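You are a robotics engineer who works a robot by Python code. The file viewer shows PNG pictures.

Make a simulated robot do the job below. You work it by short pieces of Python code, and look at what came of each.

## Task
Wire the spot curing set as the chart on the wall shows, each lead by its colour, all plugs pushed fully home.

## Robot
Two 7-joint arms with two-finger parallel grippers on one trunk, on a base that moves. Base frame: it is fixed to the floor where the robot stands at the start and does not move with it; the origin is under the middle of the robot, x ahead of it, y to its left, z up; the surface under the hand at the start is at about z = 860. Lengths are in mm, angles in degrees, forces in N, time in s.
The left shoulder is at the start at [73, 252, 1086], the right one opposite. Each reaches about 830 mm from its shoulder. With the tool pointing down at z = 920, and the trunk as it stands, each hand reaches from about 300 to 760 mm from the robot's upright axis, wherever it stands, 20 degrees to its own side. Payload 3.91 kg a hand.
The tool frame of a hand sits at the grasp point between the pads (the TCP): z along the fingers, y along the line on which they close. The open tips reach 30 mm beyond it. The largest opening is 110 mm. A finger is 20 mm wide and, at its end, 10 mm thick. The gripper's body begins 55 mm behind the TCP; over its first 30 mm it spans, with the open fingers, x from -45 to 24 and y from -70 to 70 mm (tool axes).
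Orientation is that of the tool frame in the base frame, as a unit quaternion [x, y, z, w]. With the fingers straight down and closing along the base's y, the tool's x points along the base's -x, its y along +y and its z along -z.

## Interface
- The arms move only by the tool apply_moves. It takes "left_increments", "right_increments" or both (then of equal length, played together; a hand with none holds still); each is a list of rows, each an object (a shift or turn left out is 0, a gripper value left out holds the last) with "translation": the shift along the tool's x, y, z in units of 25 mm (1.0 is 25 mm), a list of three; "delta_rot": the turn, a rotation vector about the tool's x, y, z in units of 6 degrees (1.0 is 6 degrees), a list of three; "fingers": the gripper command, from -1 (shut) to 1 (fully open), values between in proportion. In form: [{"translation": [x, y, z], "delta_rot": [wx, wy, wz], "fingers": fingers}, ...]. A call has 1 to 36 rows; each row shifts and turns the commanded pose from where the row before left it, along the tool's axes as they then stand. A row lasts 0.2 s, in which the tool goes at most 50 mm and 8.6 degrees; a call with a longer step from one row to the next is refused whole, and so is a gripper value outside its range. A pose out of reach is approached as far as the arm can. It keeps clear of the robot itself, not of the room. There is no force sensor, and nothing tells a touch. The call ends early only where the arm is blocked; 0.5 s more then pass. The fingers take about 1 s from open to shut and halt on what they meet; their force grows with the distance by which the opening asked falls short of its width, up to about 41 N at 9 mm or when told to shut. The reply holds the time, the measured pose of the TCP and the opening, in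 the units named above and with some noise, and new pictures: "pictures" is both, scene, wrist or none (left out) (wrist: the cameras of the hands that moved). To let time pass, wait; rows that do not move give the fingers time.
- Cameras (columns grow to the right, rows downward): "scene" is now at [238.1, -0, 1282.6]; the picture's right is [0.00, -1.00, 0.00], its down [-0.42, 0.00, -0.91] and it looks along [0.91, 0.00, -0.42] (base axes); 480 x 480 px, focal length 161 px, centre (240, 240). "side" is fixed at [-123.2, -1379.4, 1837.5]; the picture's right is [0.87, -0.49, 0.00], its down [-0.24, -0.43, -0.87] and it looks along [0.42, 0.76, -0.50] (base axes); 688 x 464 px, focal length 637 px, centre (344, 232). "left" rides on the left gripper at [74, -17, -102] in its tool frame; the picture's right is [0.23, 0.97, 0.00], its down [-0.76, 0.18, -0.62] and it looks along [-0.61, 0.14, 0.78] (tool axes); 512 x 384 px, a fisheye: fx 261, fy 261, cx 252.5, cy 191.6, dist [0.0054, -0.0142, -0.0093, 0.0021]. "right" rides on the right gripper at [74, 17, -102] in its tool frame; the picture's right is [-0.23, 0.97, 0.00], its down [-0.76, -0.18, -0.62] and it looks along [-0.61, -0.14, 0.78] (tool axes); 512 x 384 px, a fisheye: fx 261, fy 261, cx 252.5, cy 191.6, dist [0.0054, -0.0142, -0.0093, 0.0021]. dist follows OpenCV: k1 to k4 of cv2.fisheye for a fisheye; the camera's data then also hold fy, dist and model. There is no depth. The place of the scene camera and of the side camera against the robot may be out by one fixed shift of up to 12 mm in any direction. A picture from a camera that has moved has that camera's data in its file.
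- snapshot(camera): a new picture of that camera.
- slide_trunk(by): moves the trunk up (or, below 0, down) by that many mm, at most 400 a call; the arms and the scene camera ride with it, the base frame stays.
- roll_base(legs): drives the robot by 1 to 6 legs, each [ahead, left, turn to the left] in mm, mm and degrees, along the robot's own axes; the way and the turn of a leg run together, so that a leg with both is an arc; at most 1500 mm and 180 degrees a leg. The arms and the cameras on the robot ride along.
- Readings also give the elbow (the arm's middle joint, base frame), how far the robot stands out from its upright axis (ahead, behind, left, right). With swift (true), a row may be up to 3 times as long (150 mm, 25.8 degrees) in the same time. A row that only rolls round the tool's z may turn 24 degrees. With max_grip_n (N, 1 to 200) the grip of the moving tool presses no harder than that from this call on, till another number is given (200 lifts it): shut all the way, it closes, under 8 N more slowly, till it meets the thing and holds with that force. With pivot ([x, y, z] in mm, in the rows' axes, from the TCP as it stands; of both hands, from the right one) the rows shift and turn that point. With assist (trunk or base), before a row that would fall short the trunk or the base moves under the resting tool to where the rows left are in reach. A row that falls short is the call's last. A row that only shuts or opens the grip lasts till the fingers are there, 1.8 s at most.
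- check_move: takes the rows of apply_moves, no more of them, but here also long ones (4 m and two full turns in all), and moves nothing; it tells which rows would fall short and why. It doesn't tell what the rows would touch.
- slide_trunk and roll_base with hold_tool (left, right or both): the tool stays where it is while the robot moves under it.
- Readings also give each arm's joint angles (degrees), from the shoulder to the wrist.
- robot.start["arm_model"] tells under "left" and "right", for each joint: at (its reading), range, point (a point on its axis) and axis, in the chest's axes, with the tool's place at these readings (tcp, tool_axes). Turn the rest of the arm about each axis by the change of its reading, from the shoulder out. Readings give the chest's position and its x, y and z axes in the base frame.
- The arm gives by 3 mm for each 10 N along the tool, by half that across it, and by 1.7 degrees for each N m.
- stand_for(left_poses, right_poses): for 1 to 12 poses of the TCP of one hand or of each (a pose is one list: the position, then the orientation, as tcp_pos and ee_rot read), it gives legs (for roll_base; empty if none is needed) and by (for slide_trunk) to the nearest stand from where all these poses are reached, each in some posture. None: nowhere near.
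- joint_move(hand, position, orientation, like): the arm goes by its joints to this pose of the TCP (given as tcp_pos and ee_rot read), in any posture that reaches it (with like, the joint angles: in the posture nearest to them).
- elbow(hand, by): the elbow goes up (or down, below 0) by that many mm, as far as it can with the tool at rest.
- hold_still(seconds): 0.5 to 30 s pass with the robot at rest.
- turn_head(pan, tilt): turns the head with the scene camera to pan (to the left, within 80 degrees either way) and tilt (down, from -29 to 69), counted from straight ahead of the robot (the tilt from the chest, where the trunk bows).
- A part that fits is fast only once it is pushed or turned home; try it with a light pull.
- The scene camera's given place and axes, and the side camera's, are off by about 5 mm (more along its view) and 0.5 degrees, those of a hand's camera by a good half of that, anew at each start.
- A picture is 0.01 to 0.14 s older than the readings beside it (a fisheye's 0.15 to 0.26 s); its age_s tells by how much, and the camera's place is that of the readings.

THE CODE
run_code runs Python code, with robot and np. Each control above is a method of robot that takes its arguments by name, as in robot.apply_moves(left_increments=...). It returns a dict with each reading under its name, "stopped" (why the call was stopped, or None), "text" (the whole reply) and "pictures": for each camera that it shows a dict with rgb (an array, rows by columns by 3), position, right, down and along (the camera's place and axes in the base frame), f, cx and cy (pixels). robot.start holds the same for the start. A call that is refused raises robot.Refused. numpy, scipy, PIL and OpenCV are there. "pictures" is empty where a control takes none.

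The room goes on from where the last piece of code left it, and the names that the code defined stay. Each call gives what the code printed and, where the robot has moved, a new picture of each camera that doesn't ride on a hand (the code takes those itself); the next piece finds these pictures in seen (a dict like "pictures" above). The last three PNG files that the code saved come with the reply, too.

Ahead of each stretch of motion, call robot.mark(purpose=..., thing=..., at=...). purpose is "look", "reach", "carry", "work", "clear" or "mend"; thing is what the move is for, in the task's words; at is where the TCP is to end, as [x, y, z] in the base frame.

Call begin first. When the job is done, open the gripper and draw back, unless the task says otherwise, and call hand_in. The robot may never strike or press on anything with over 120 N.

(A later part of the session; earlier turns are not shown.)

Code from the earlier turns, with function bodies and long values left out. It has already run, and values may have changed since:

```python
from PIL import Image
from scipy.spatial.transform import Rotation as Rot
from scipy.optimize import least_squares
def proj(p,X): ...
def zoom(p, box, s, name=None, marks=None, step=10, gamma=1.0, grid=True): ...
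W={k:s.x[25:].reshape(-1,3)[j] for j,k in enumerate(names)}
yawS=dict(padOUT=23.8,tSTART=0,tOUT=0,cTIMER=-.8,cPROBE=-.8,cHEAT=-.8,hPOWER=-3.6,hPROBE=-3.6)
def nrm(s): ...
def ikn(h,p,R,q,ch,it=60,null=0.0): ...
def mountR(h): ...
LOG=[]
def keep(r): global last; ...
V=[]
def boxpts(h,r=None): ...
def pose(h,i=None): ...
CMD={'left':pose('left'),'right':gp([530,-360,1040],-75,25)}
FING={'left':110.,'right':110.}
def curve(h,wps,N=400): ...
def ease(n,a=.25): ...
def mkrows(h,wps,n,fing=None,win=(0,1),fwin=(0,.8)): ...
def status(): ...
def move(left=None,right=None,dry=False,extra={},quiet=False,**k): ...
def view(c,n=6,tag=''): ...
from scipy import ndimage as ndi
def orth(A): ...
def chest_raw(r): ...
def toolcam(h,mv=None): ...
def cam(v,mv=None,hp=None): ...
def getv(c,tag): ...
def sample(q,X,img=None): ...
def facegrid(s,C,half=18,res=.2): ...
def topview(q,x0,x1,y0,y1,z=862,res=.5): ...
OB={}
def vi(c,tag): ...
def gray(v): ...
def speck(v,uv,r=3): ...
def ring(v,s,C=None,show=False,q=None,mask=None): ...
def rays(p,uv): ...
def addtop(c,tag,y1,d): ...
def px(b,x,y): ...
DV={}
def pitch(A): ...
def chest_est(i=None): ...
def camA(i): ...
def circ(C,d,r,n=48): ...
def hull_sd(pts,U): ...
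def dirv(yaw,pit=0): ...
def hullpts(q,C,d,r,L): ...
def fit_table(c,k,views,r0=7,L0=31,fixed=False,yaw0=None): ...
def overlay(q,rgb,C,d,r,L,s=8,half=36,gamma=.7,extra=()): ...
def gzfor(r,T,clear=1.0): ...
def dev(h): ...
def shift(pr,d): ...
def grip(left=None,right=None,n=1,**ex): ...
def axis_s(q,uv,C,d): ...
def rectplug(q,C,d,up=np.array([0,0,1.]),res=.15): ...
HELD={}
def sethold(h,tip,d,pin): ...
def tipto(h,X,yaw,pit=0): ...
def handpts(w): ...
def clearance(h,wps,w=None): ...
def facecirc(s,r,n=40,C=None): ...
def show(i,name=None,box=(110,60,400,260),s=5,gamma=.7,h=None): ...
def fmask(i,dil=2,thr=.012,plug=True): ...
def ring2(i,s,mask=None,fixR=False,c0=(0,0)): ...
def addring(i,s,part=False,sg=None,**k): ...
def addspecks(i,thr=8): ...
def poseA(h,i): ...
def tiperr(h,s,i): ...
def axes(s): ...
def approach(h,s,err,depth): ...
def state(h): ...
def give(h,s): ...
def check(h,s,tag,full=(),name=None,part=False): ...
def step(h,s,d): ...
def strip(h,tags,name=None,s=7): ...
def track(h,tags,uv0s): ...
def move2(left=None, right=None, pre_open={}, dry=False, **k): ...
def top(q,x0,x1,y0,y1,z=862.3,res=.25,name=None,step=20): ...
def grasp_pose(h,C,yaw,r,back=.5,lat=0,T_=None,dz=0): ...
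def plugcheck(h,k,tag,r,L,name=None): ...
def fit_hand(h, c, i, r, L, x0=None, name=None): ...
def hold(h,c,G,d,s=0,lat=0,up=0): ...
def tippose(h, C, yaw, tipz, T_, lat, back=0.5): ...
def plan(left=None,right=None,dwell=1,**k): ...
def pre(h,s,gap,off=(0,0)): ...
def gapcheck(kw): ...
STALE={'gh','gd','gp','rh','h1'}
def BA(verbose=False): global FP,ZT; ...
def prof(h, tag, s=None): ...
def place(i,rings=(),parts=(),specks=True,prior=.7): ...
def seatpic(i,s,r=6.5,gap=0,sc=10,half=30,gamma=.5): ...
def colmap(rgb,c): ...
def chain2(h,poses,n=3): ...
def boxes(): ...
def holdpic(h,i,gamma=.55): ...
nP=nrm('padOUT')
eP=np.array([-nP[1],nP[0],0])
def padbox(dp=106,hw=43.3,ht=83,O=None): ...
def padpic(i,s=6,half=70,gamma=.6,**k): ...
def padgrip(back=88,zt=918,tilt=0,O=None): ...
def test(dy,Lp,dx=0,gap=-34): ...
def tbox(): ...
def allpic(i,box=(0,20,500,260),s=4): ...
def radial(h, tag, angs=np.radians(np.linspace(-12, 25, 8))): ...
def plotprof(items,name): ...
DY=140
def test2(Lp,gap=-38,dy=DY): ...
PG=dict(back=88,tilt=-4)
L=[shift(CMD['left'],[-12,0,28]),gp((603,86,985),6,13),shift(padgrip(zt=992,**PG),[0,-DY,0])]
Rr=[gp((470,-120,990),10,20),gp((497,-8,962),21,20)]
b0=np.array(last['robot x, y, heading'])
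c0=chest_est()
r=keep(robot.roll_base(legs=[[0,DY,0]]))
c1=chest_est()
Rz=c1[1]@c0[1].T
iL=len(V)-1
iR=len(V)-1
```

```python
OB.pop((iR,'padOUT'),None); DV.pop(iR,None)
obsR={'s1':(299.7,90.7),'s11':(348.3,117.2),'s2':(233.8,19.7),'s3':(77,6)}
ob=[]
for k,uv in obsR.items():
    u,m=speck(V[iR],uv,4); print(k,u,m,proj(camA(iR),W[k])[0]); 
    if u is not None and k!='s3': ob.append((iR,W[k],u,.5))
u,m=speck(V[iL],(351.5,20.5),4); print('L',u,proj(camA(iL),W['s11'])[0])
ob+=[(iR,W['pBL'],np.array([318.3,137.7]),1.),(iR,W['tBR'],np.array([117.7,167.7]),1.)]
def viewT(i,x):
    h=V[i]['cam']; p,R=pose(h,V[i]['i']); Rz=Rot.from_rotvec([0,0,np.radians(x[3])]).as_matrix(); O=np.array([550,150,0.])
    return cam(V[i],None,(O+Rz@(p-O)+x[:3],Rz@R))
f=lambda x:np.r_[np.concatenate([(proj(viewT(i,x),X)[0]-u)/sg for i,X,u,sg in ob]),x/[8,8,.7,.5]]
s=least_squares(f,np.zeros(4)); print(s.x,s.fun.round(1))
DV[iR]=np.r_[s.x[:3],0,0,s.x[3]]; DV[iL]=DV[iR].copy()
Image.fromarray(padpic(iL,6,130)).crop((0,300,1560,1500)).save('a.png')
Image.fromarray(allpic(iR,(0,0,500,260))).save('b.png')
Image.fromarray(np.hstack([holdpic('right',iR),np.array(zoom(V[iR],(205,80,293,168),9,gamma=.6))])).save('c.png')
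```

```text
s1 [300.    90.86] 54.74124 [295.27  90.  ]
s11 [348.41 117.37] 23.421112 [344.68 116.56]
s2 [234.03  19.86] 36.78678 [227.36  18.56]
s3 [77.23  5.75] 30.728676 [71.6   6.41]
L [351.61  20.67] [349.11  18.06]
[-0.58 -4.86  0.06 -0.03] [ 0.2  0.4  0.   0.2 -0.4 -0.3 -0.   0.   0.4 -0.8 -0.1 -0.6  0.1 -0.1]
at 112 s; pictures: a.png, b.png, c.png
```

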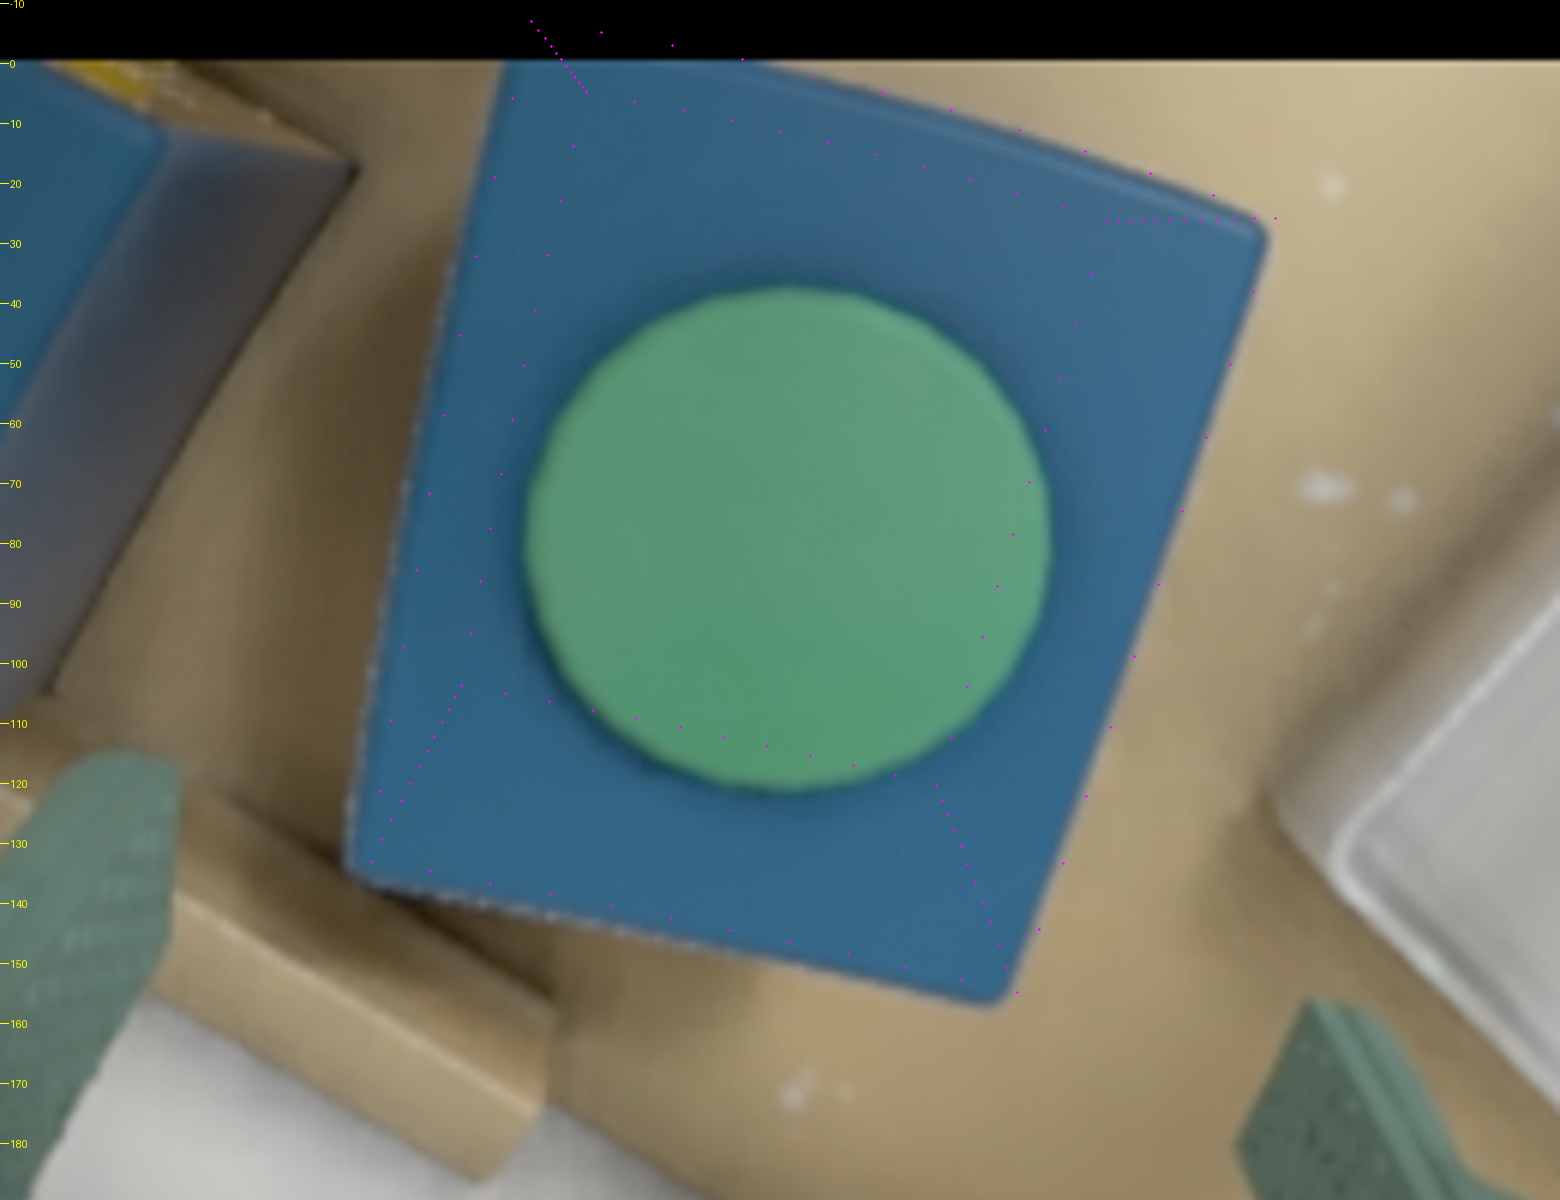

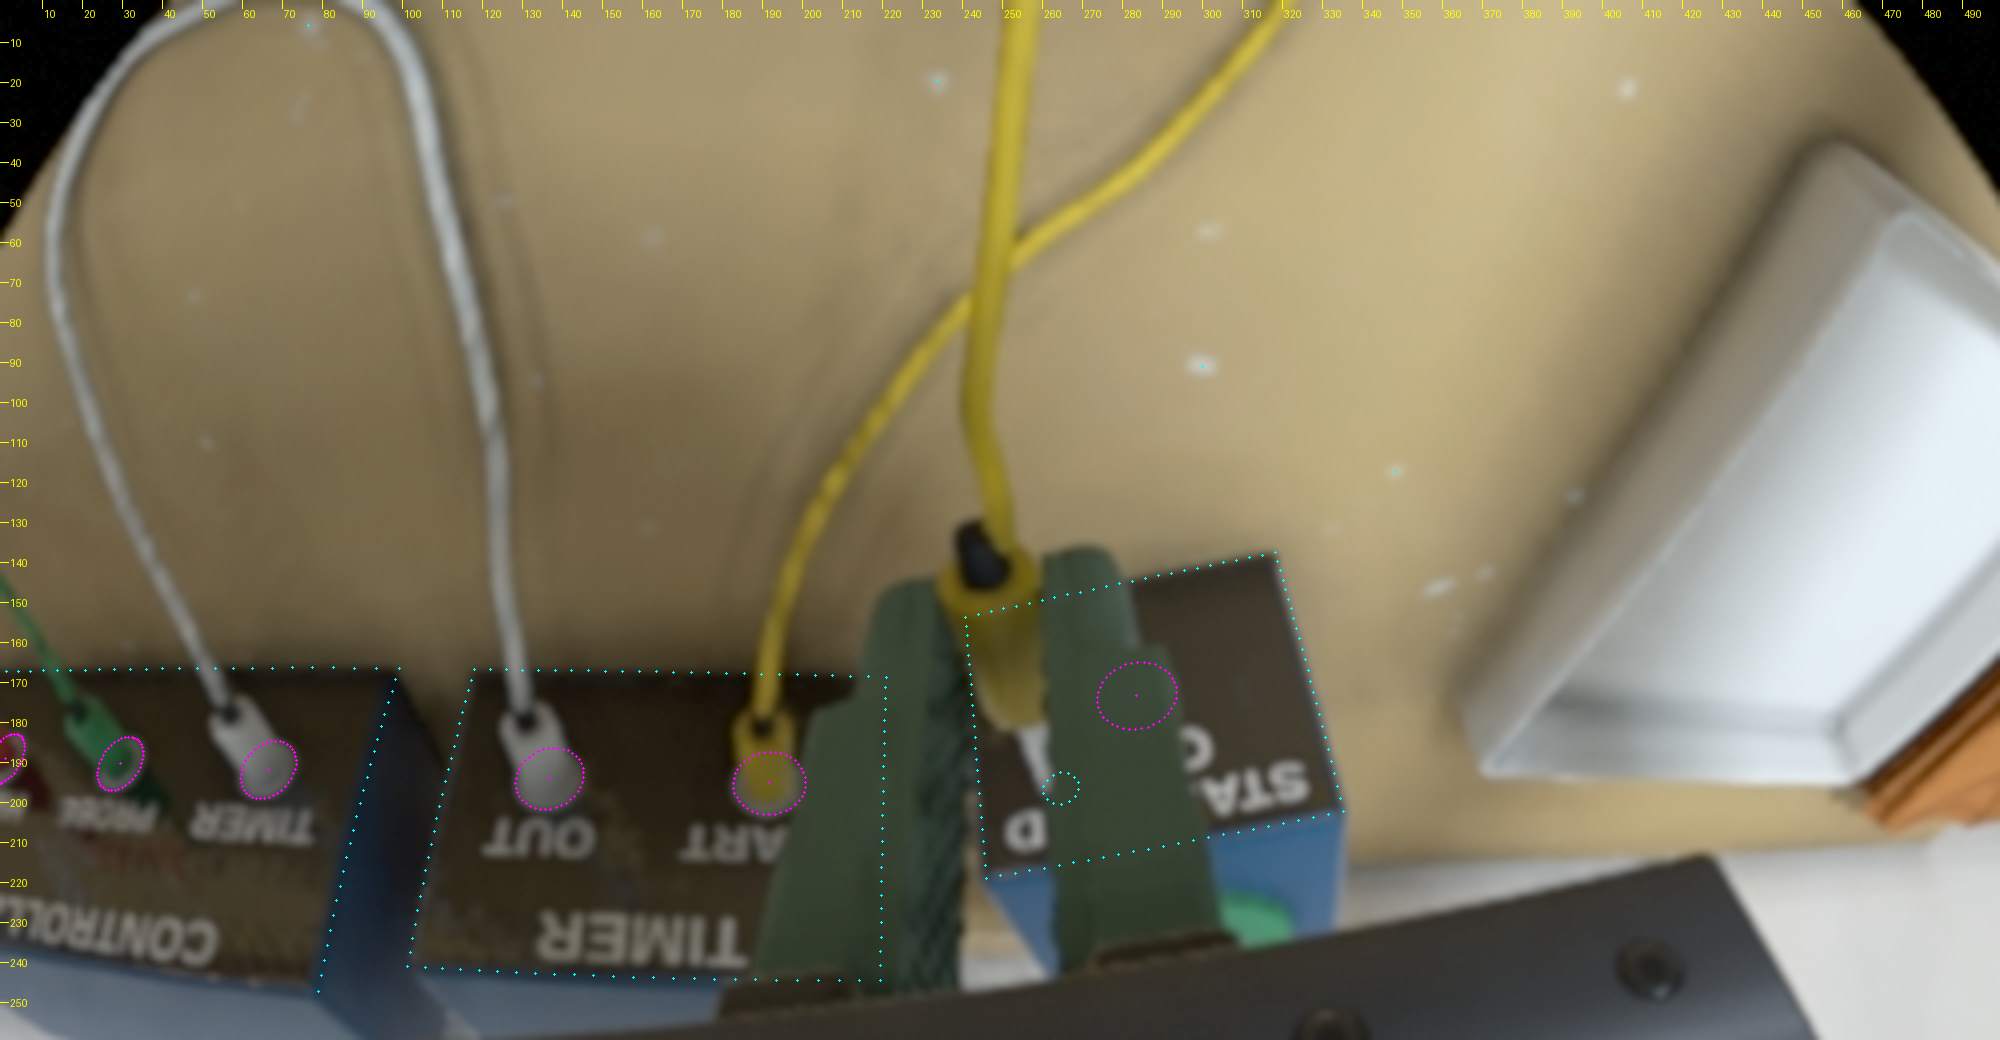

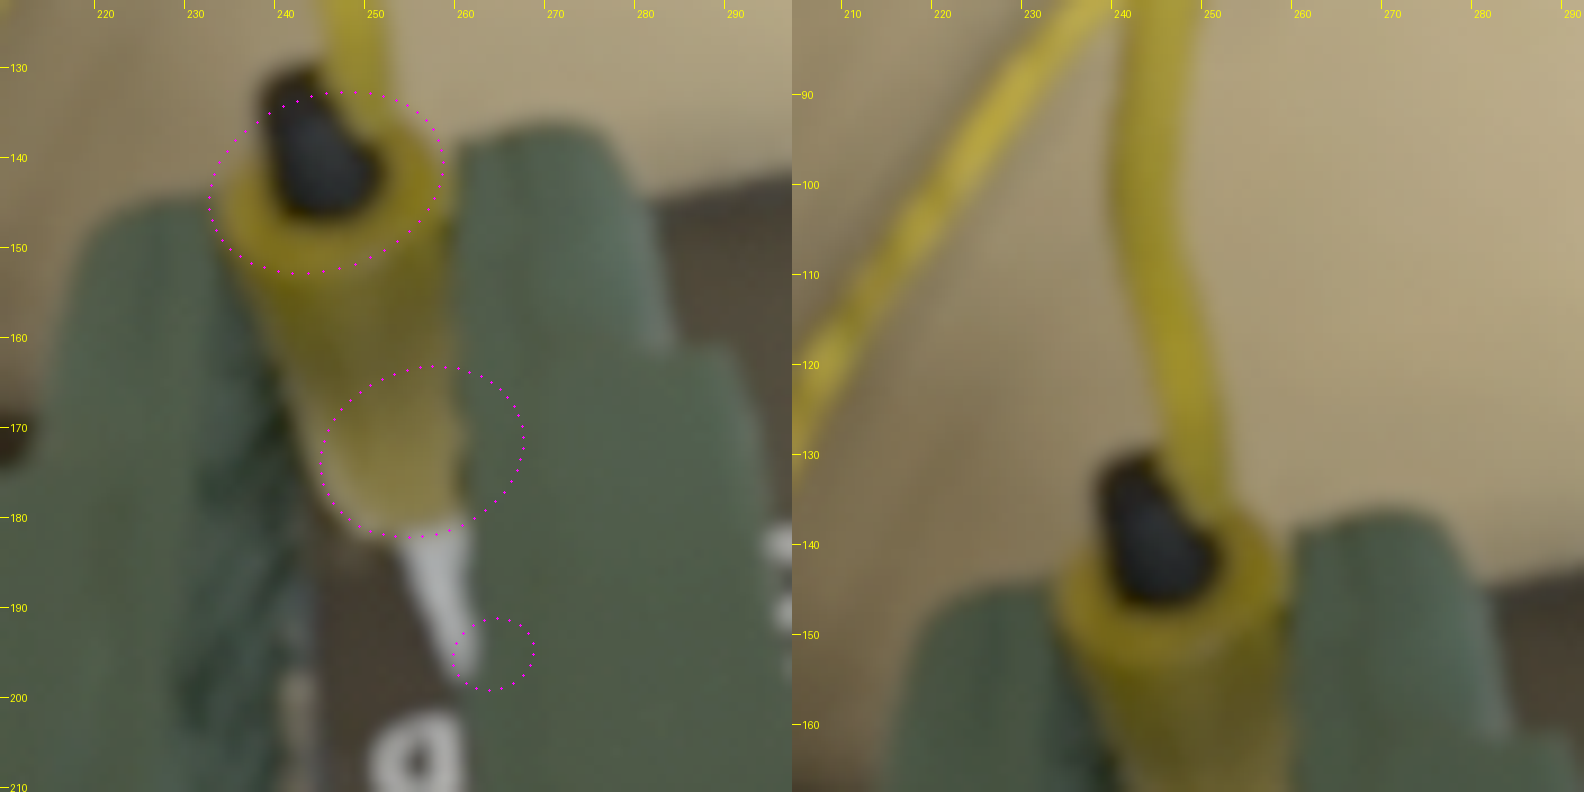

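```python
STALE.add('ph') if isinstance(STALE,set) else None
r=keep(robot.hold_still(seconds=.5)); status(); print(r['robot x, y, heading'])
view('left',8,'ph2'); iL=len(V)-1; view('right',8,'ph2'); iR=len(V)-1
ob=[]
for k in('s1','s11','s2','s3'):
    u0=proj(camA(iR),W[k])[0]; u,m=speck(V[iR],u0,5); print(k,u,m,u0)
    if u is not None and k!='s3': ob.append((iR,W[k],u,.5))
s=least_squares(f,np.zeros(4)); print(s.x,s.fun.round(1))
Image.fromarray(padpic(iL,6,130)).crop((0,300,1560,1500)).save('a.png')
Image.fromarray(allpic(iR,(0,0,500,260))).save('b.png')
```

```text
left pos [ 671.89  223.62 1021.91] dev(world) [-0.6  -1.23 -0.33] rot [ 0.18 -0.04 -0.01] w 109.6 q [138.2, 16.2, -104.3, 48.5, 111.8, -96.7, 54.8] read-fk [ 0.01 -0.32 -0.21]
right pos [488.61 132.15 984.11] dev(world) [-0.72 -2.09 -0.91] rot [-0.08 -0.06 -0.21] w 12.5 q [140.1, 3.2, -96.8, 97.4, -90.8, 76.4, -105.4] read-fk [-0.11 -0.45 -0.21]
t 112.2 stopped None chest [75.9, 41.4, 1096.7] [0.86, 0.0013, -0.5102] [-351.0, 163.0]
[20.0, 38.5, 0.2]
s1 [298.13  90.41] 53.141083 [296.5   90.25]
s11 [346.88 116.83] 22.818413 [345.66 116.77]
s2 [231.71  19.65] 33.506744 [228.92  18.73]
s3 [75.21  6.25] 28.154198 [72.55  6.22]
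[-0.55 -2.01  0.48 -0.04] [ 0.4  0.5  0.2  0.4 -0.4 -0.5 -0.1 -0.3  0.7 -0.1]
at 112 s; pictures: scene, side, a.png, b.png
```

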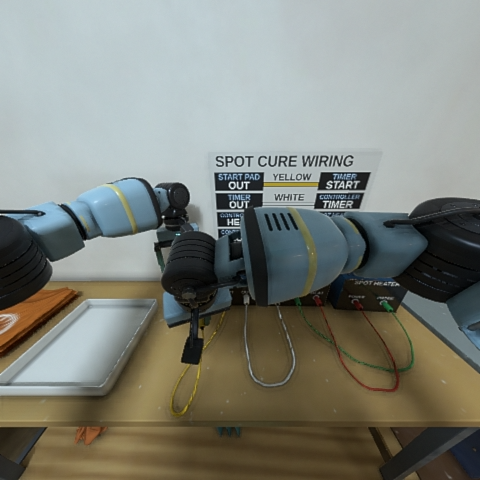

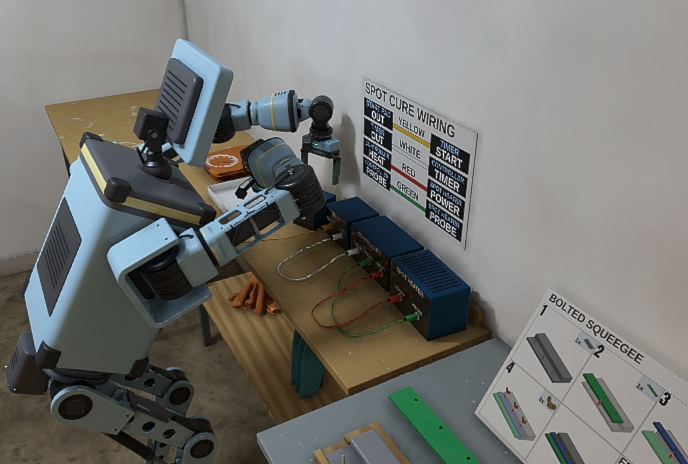

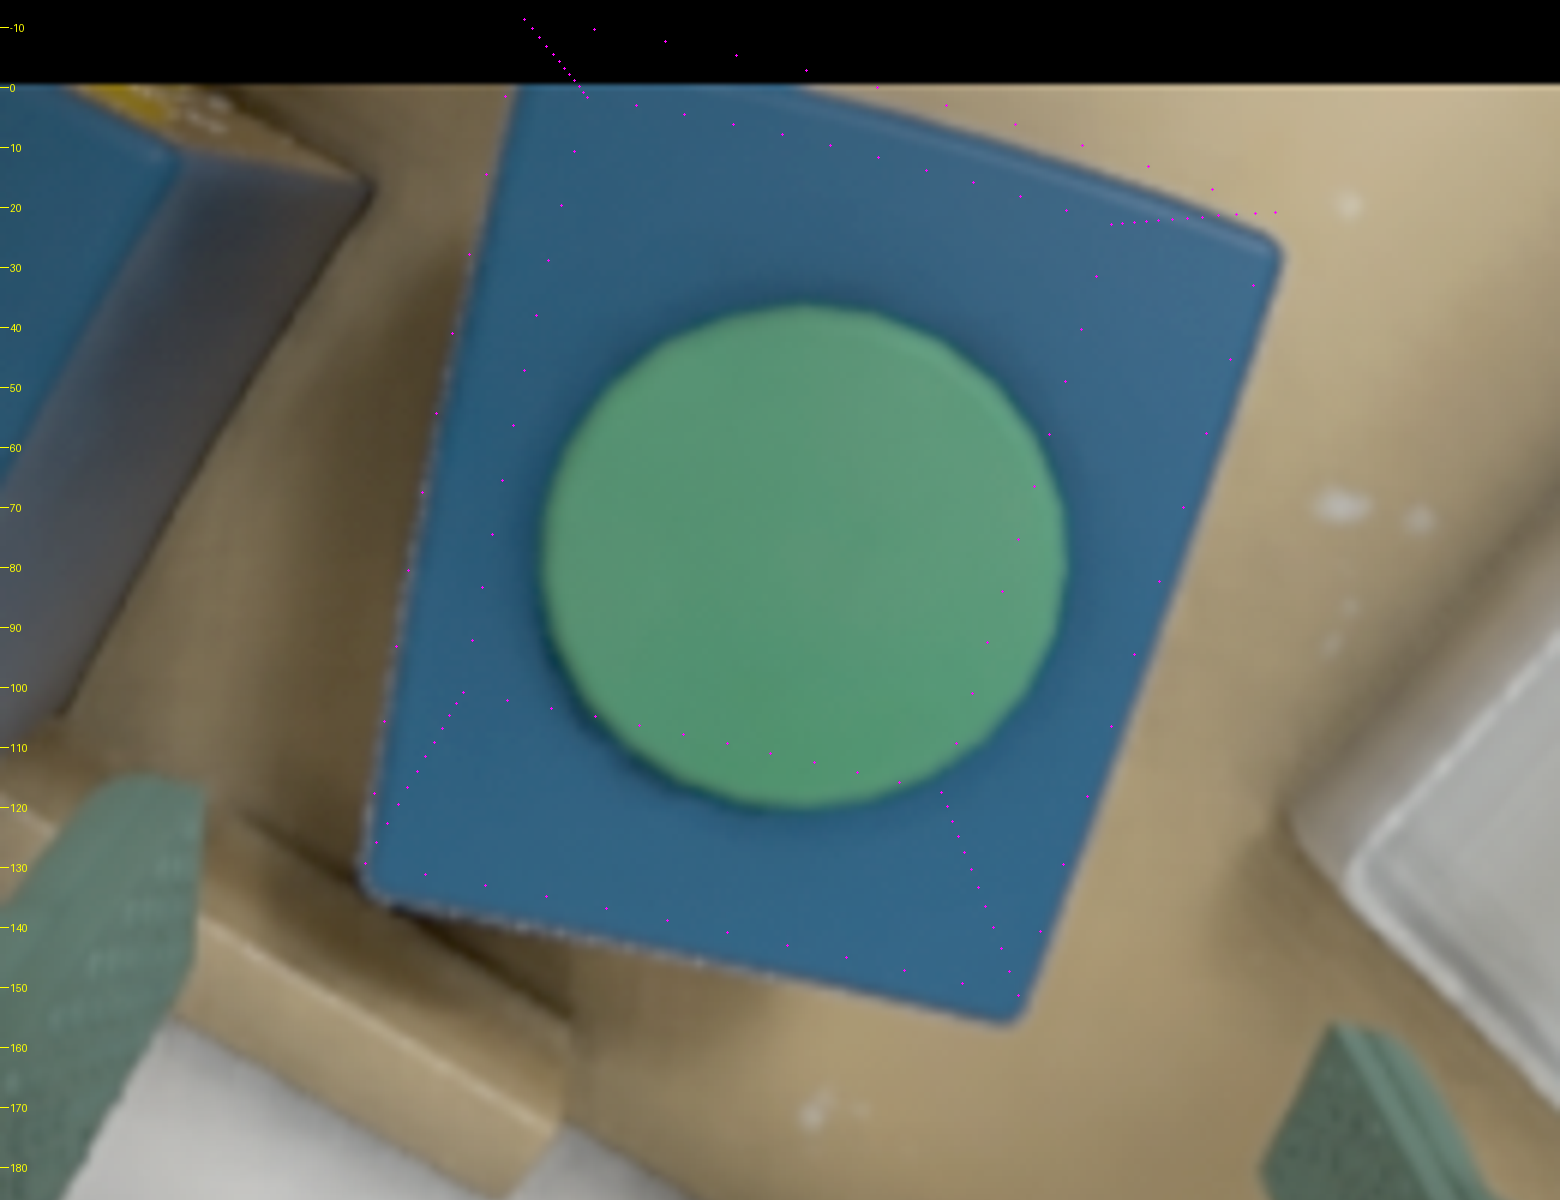

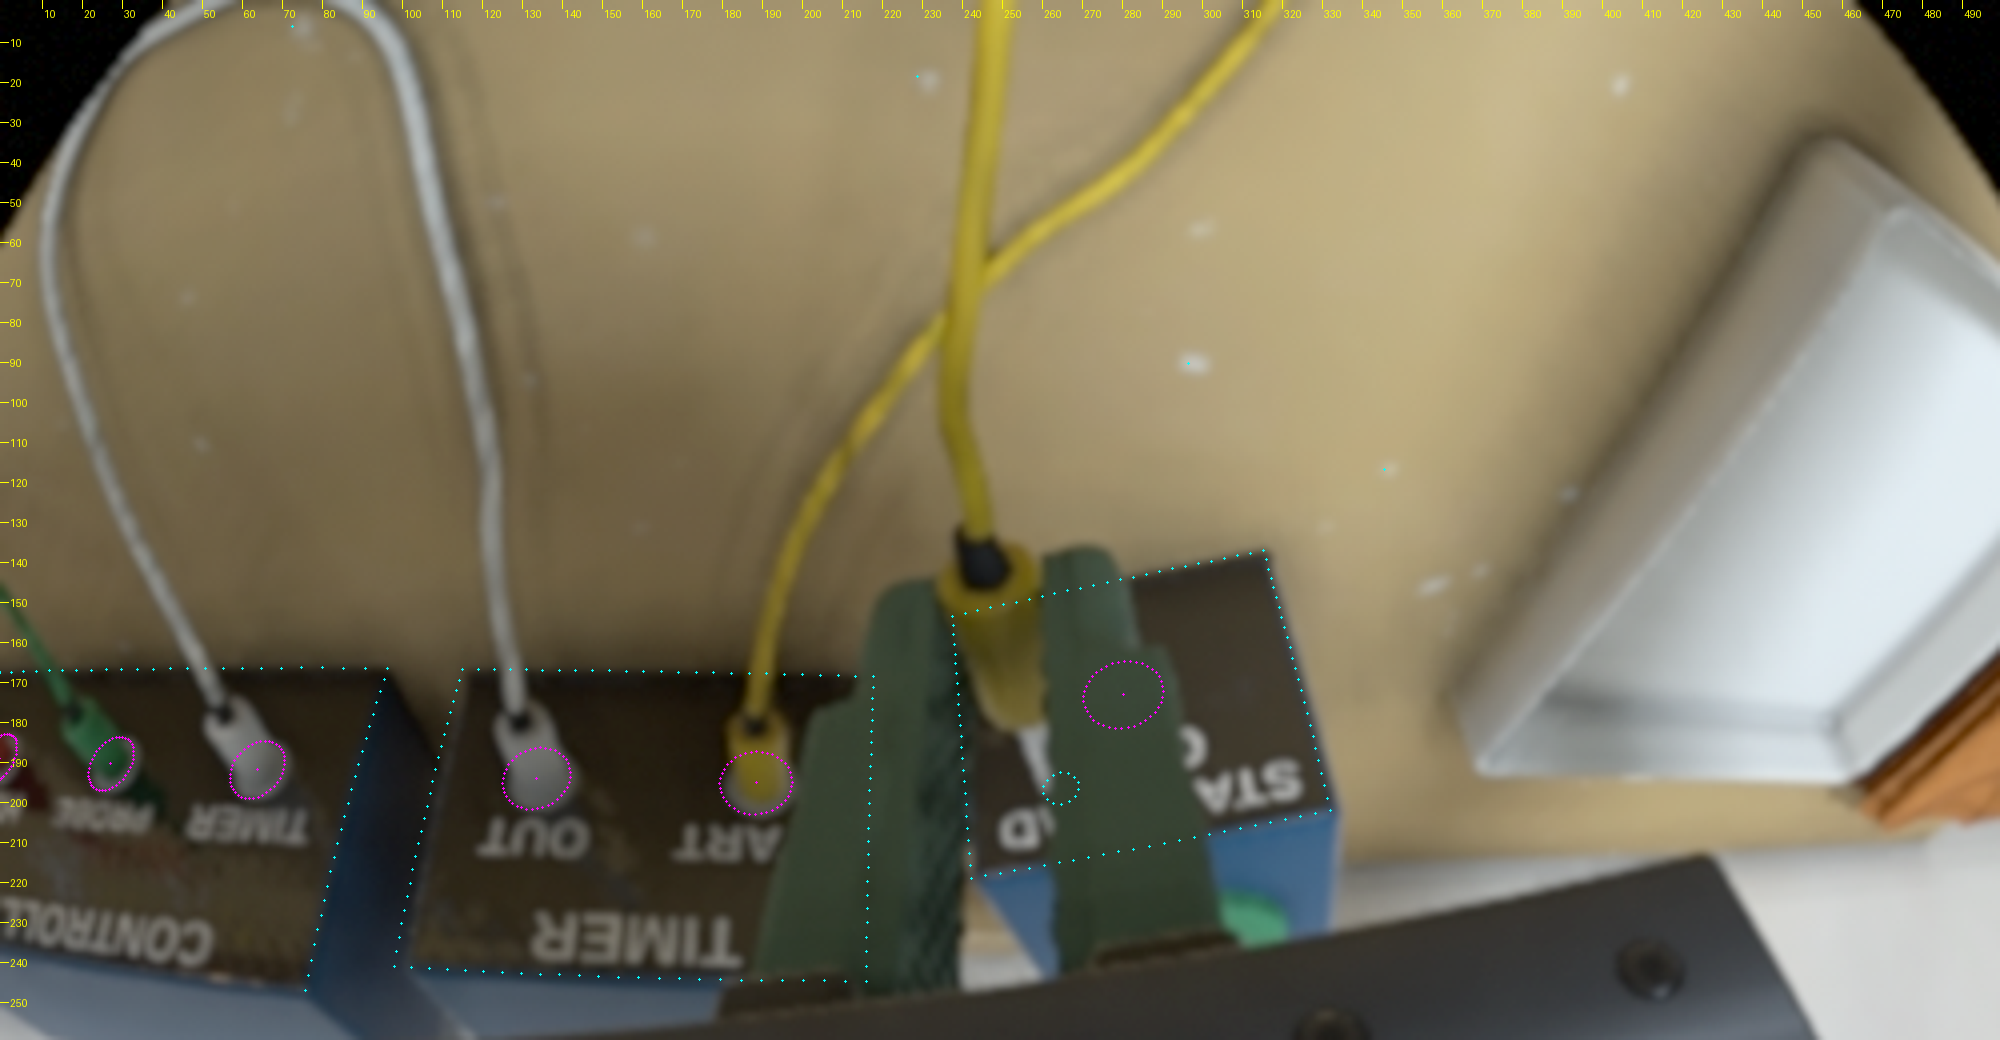

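```python
LOG[V[vi('left','ph')]['i']]['trunk travel left (down, up)']=[-999,0]
status()
s=least_squares(f,np.zeros(4)); print(s.x); DV[iR]=np.r_[s.x[:3],0,0,s.x[3]]; DV[iL]=DV[iR].copy()
import cv2
q=camA(iL); rgb=V[iL]['rgb'].astype(float); bl=ndi.gaussian_filter(rgb[...,2]-rgb[...,0],.6)
def edge(P0,dirn):
    ts=np.arange(-6,6,.1); uv=proj(q,P0+ts[:,None]*dirn); g=ndi.map_coordinates(bl,[uv[:,1],uv[:,0]],order=1); th=(g[:15].mean()+g[-15:].mean())/2
    return ts[np.argmax(g<th)]
O=W['padOUT'].copy(); O[2]=942
for sg in(1,-1):
    A=np.array([(a,sg*(43+edge(O+a*nP+sg*43*eP,sg*eP))) for a in range(16,100,6)]); pf=np.polyfit(A[:,0],A[:,1],1); print('side',sg,'yaw',np.degrees(pf[0]).round(2),'at0,at88',pf[1].round(2),np.polyval(pf,88).round(2))
A=np.array([(b,106+edge(O+106*nP+b*eP,nP)) for b in range(-34,36,6)]); pf=np.polyfit(A[:,0],A[:,1],1); print('back yaw',-np.degrees(pf[0]),pf[1])
A=np.array([(b,-edge(O+b*eP,-nP)) for b in range(2,36,4)]); pf=np.polyfit(A[:,0],A[:,1],1); print('front yaw',-np.degrees(pf[0]),pf[1])
print(speck(V[iL],proj(q,W['s11'])[0],4),proj(q,W['s11']))
```

```text
left pos [ 671.98  222.79 1021.59] dev(world) [-0.51 -2.06 -0.66] rot [ 0.18 -0.04 -0.01] w 109.6 q [138.2, 16.2, -104.3, 48.5, 111.8, -96.7, 54.8] read-fk [-0.08  0.51  0.11]
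right pos [488.7  131.32 983.78] dev(world) [-0.63 -2.92 -1.24] rot [-0.08 -0.06 -0.21] w 12.5 q [140.1, 3.2, -96.8, 97.4, -90.8, 76.4, -105.4] read-fk [-0.2   0.38  0.12]
t 112.2 stopped None chest [75.9, 41.4, 1096.7] [0.86, 0.0013, -0.5102] [-351.0, 163.0]
[-0.53 -1.11  0.59 -0.03]
side 1 yaw -0.72 at0,at88 45.19 44.09
side -1 yaw -0.73 at0,at88 -43.94 -45.06
back yaw -0.37729738257444867 109.61491841491839
front yaw 0.38197186342054745 1.3644444444444608
(array([350.4 ,  19.76]), np.float32(24.786476)) [[350.18  19.55]]
at 112 s; pictures: none, as the robot has not moved
```

```python
yawS['padOUT']=23.15; nP=nrm('padOUT'); eP=np.array([-nP[1],nP[0],0])
for h in CMD: CMD[h]=shift(CMD[h],[0,-2.3,0])
L=[shift(padgrip(zt=960,**PG),[0,.8,0]),shift(padgrip(zt=912,**PG),[0,.8,0])]
Rr=[pre('right','padOUT',38,(0,14)),pre('right','padOUT',13,(.6,0))]
print(clearance('left',L),clearance('right',Rr))
kw,hs,n=plan(L,Rr,n=10); gapcheck(kw)
robot.mark(purpose='reach',thing='start pad (left hand steadies it); yellow plug to START PAD OUT',at=[float(x) for x in L[-1][0]])
if move(left=L,right=Rr,n=10,dwell=1):
    view('left',4,'pd'); view('right',4,'pd')
    Image.fromarray(np.hstack([V[-2]['rgb'],V[-1]['rgb']])).resize((1920,720),Image.BICUBIC).save('a.png')
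    print(axes('padOUT').T@(pose('left')[0]-W['padOUT']))
```

```text
(10.1, 'p', np.float64(1.0), [10.0, -0.0, 30.0]) (47.4, 'p', np.float64(1.0), [-10.0, 10.0, 30.0])
[(199, 113), (198, 111), (194, 107), (189, 103), (184, 97), (178, 91), (170, 83), (161, 74), (153, 66), (150, 63), (150, 63)]
10 rows
left pos [672.89 220.63 941.89] dev(world) [-0.04  1.18 -0.03] rot [ 0.06 -0.1   0.07] w 109.6 q [131.9, 18.2, -106.0, 53.8, 109.2, -88.6, 56.6] read-fk [-0.79  0.17  0.41]
right pos [527.53 157.41 924.35] dev(world) [-0.5  -0.54 -1.49] rot [-0.21 -0.19 -0.32] w 12.5 q [133.0, -2.1, -101.1, 86.4, -95.6, 71.5, -111.9] read-fk [ 0.47 -0.01  0.55]
t 114.6 stopped None chest [75.8, 41.1, 1096.8] [0.8601, 0.0015, -0.5101] [-351.0, 163.0]
[90.84  1.84 41.89]
at 115 s; pictures: scene, side, a.png
```

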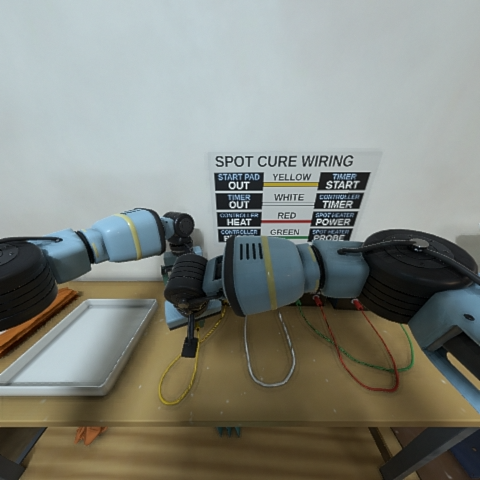

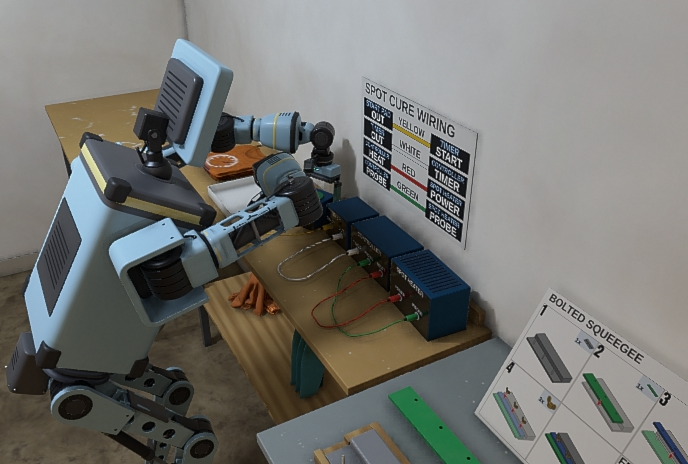

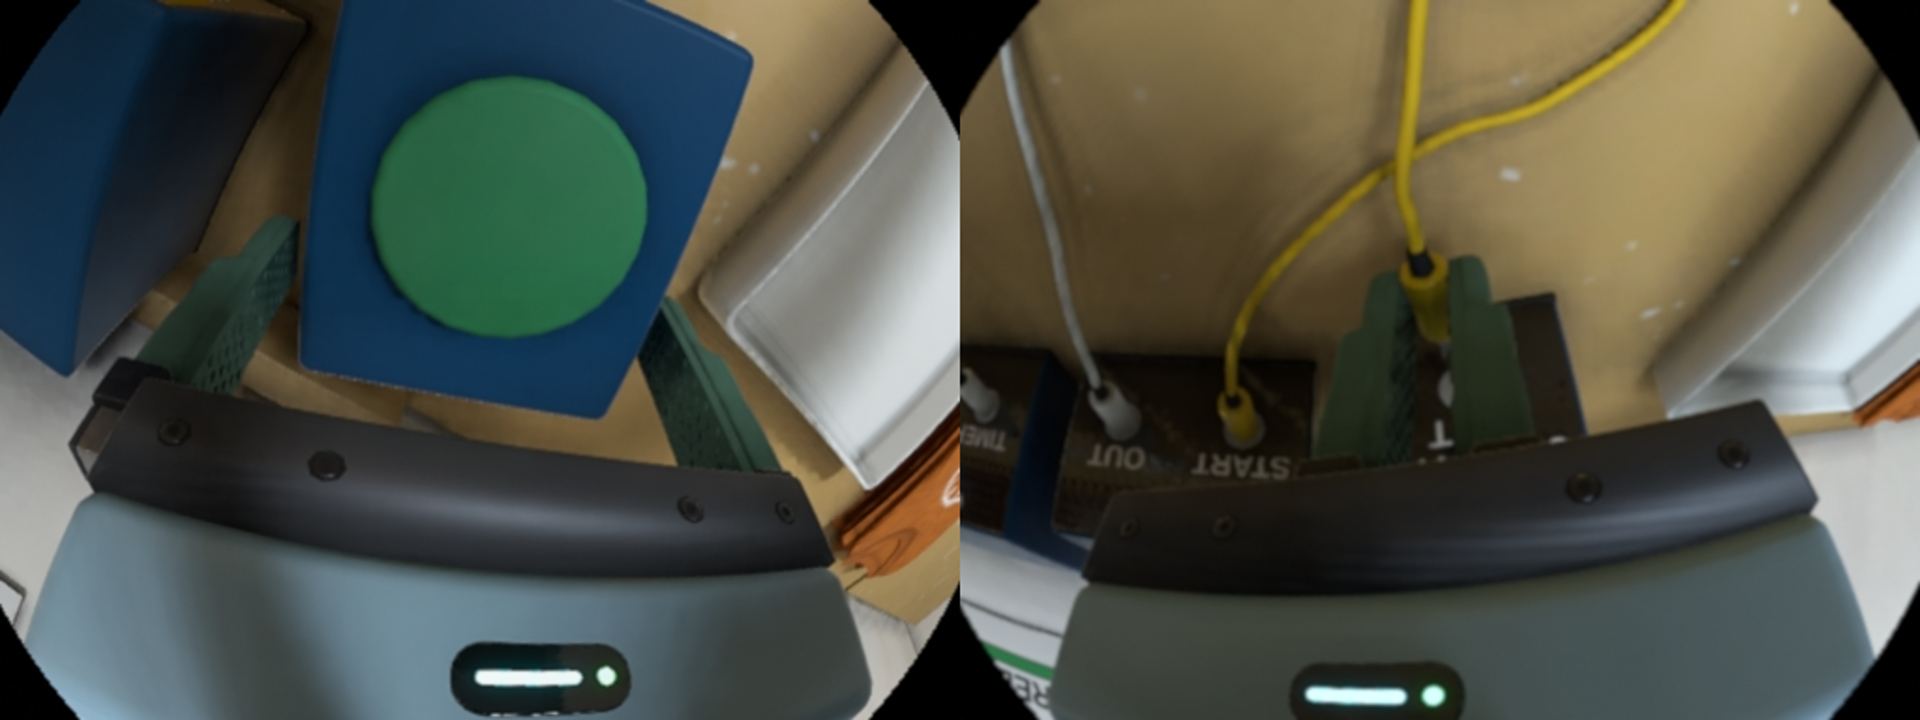

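```python
def padfit(i,alist=range(30,100,6)):
    global q,bl
    q=camA(i); rgb=V[i]['rgb'].astype(float); bl=ndi.gaussian_filter(rgb[...,2]-rgb[...,0],.6); O=W['padOUT'].copy(); O[2]=942; out=[]
    for sg in(1,-1):
        A=np.array([(a,sg*(44.5+edge(O+a*nP+sg*44.5*eP,sg*eP))) for a in alist]); pf=np.polyfit(A[:,0],A[:,1],1); out.append([np.degrees(pf[0]),pf[1],np.polyval(pf,88)])
    A=np.array([(b,108+edge(O+108*nP+b*eP,nP)) for b in range(-34,36,6)]); pf=np.polyfit(A[:,0],A[:,1],1)
    print('sides yaw,at0,at88',np.round(out,2).tolist(),'mid',np.mean(out,0),'back yaw',-np.degrees(pf[0]).round(2),pf[1].round(2)); return np.mean(out,0)
m=padfit(vi('left','pd')); off=(axes('padOUT').T@(pose('left')[0]-W['padOUT']))[1]-m[2]; print('hand off centre',off)
if abs(off)<2.5:
    robot.mark(purpose='work',thing='start pad (hold it steady)',at=[float(x) for x in CMD['left'][0]])
    r=keep(robot.apply_moves(left_increments=[dict(fingers=w/55-1) for w in(98,88,76,76)])); FING['left']=76; status()
    view('left',6,'pc'); view('right',8,'yp'); i=len(V)-1
    padfit(i-1); show(i,'a.png',box=(60,60,400,250),s=5)
    Image.fromarray(V[i-1]['rgb']).resize((1024,768),Image.BICUBIC).save('b.png')
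```

```text
sides yaw,at0,at88 [[-0.52, 45.7, 44.9], [0.36, -44.18, -43.62]] mid [-0.08  0.76  0.64] back yaw -0.05 110.7
hand off centre 1.198832315753986
left pos [672.97 219.1  941.49] dev(world) [ 0.04 -0.35 -0.43] rot [ 0.05  0.01 -0.06] w 90.0 q [131.8, 18.0, -105.9, 53.6, 109.2, -88.7, 56.5] read-fk [ 0.33 -0.6   0.81]
right pos [528.12 156.97 925.01] dev(world) [ 0.1  -0.98 -0.83] rot [-0.08 -0.18 -0.39] w 12.5 q [133.0, -2.0, -101.0, 86.4, -95.6, 71.5, -111.9] read-fk [ 0.08  0.13 -0.01]
t 115.7 stopped None chest [76.0, 40.9, 1096.8] [0.86, 0.0016, -0.5102] [-351.0, 163.0]
sides yaw,at0,at88 [[-1.08, 46.34, 44.69], [1.06, -44.82, -43.19]] mid [-0.01  0.76  0.75] back yaw 0.03 110.38
at 116 s; pictures: scene, side, a.png, b.png
```

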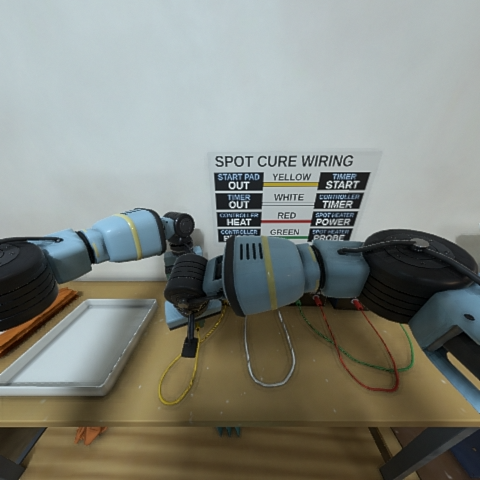

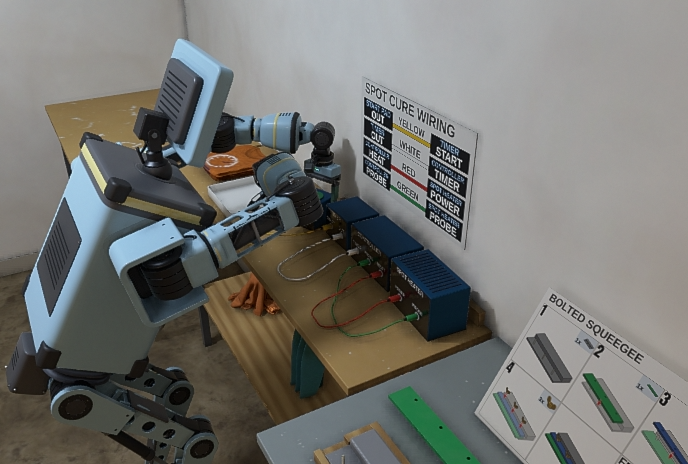

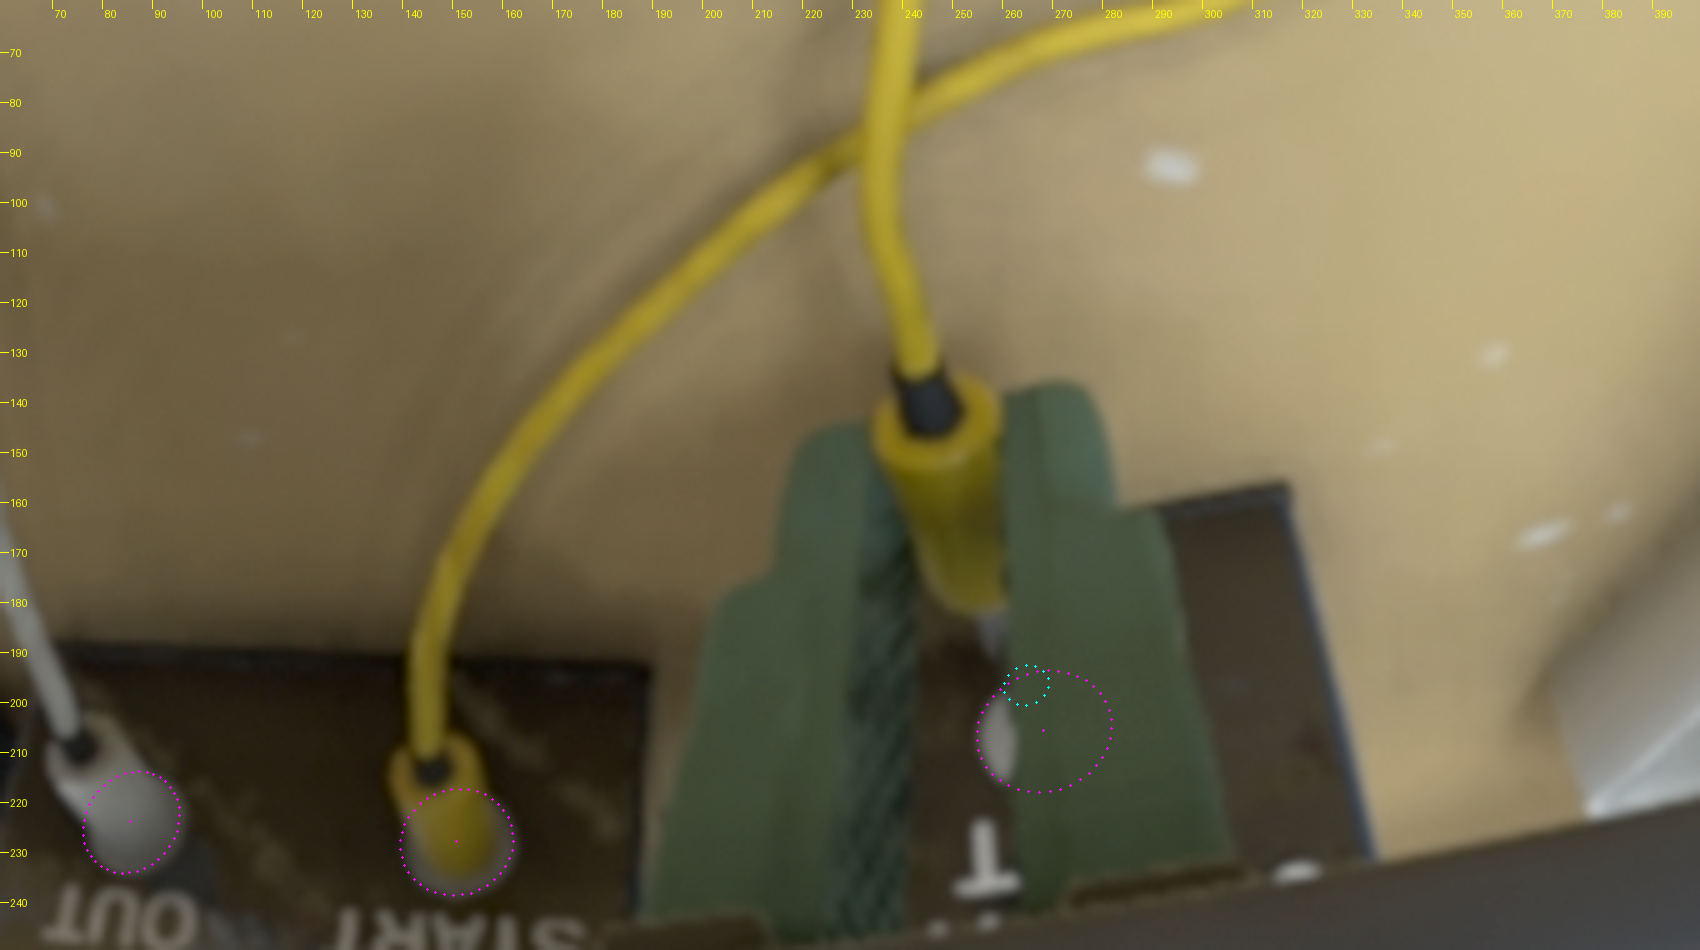

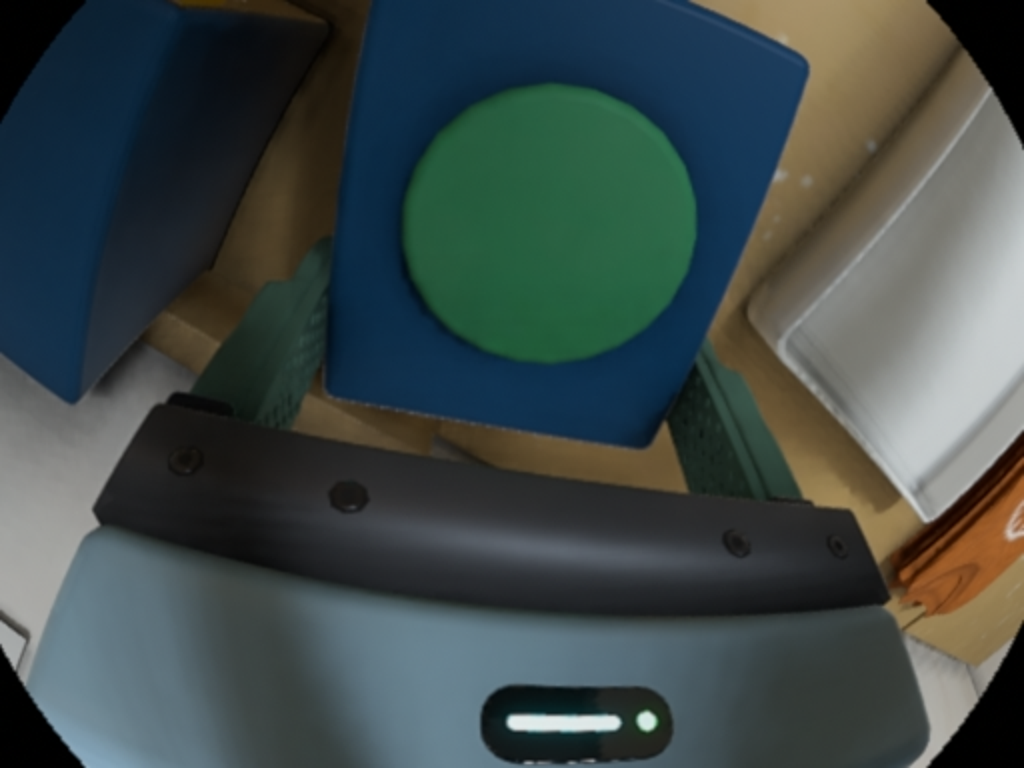

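```python
i=vi('right','yp')
place(i,[],[]); e=tiperr('right','padOUT',i); dvs=DV[i].copy()
place(i,[],['padOUT']); e=tiperr('right','padOUT',i)
Image.fromarray(allpic(i,(200,130,360,245),12)).save('a.png')
for tg,s_ in(('wp','cTIMER'),('w4','cTIMER'),('rp','hPOWER'),('r4','hPOWER'),('gp','hPROBE'),('g4','hPROBE')):
    j=vi('right',tg); print(tg,axes(s_).T@(pose('right',V[j]['i'])[0]-W[s_]),DV.get(j))
print('now',axes('padOUT').T@(pose('right')[0]-W['padOUT']),axes('padOUT').T@(pose('right')[0]-CMD['right'][0]))
Image.fromarray(holdpic('right',i)).save('b.png')
```

```text
right yp ['s1', 's11']
dv [-0.37 -0.23 -0.25 -0.    0.    0.  ] res ['s1', 's11'] [-0.3 -0.2  0.2 -0. ]
right padOUT tip along,left,up [-13.43  -0.28  -0.75] yaw,pitch [-0.39  0.13]
right yp padOUT [269.04 205.75] [-0.57 -0.28 10.2   3.7   1.09] 1.3
right yp ['s1', 's11']
dv [-0.51 -0.52  0.05  0.    0.   -0.  ] res ['padOUT', 's1', 's11'] [-0.8  0.3  0.3 -0.3  0.4 -0.3]
right padOUT tip along,left,up [-13.68  -0.5   -0.45] yaw,pitch [-0.4   0.13]
wp [-48.41  -1.67  25.19] [-0.73 -0.06  0.74  0.    0.    0.01]
w4 [-29.96  -0.02  25.34] [-1.51  0.21  1.12  0.03  0.    0.05]
rp [-45.2   -0.22  24.94] [-0.46 -0.47 -0.26  0.03  0.01 -0.1 ]
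r4 [-30.98   1.26  24.92] [-0.45  0.04  1.15  0.03 -0.   -0.05]
gp [-51.12  -0.99  26.56] [-0.72 -0.82  0.07  0.07 -0.05 -0.08]
g4 [-31.85   0.66  25.26] [-0.57 -0.33 -0.05  0.02 -0.   -0.02]
now [-67.3    0.22  25.01] [-0.29 -0.94 -0.83]
at 116 s; pictures: a.png, b.png
```

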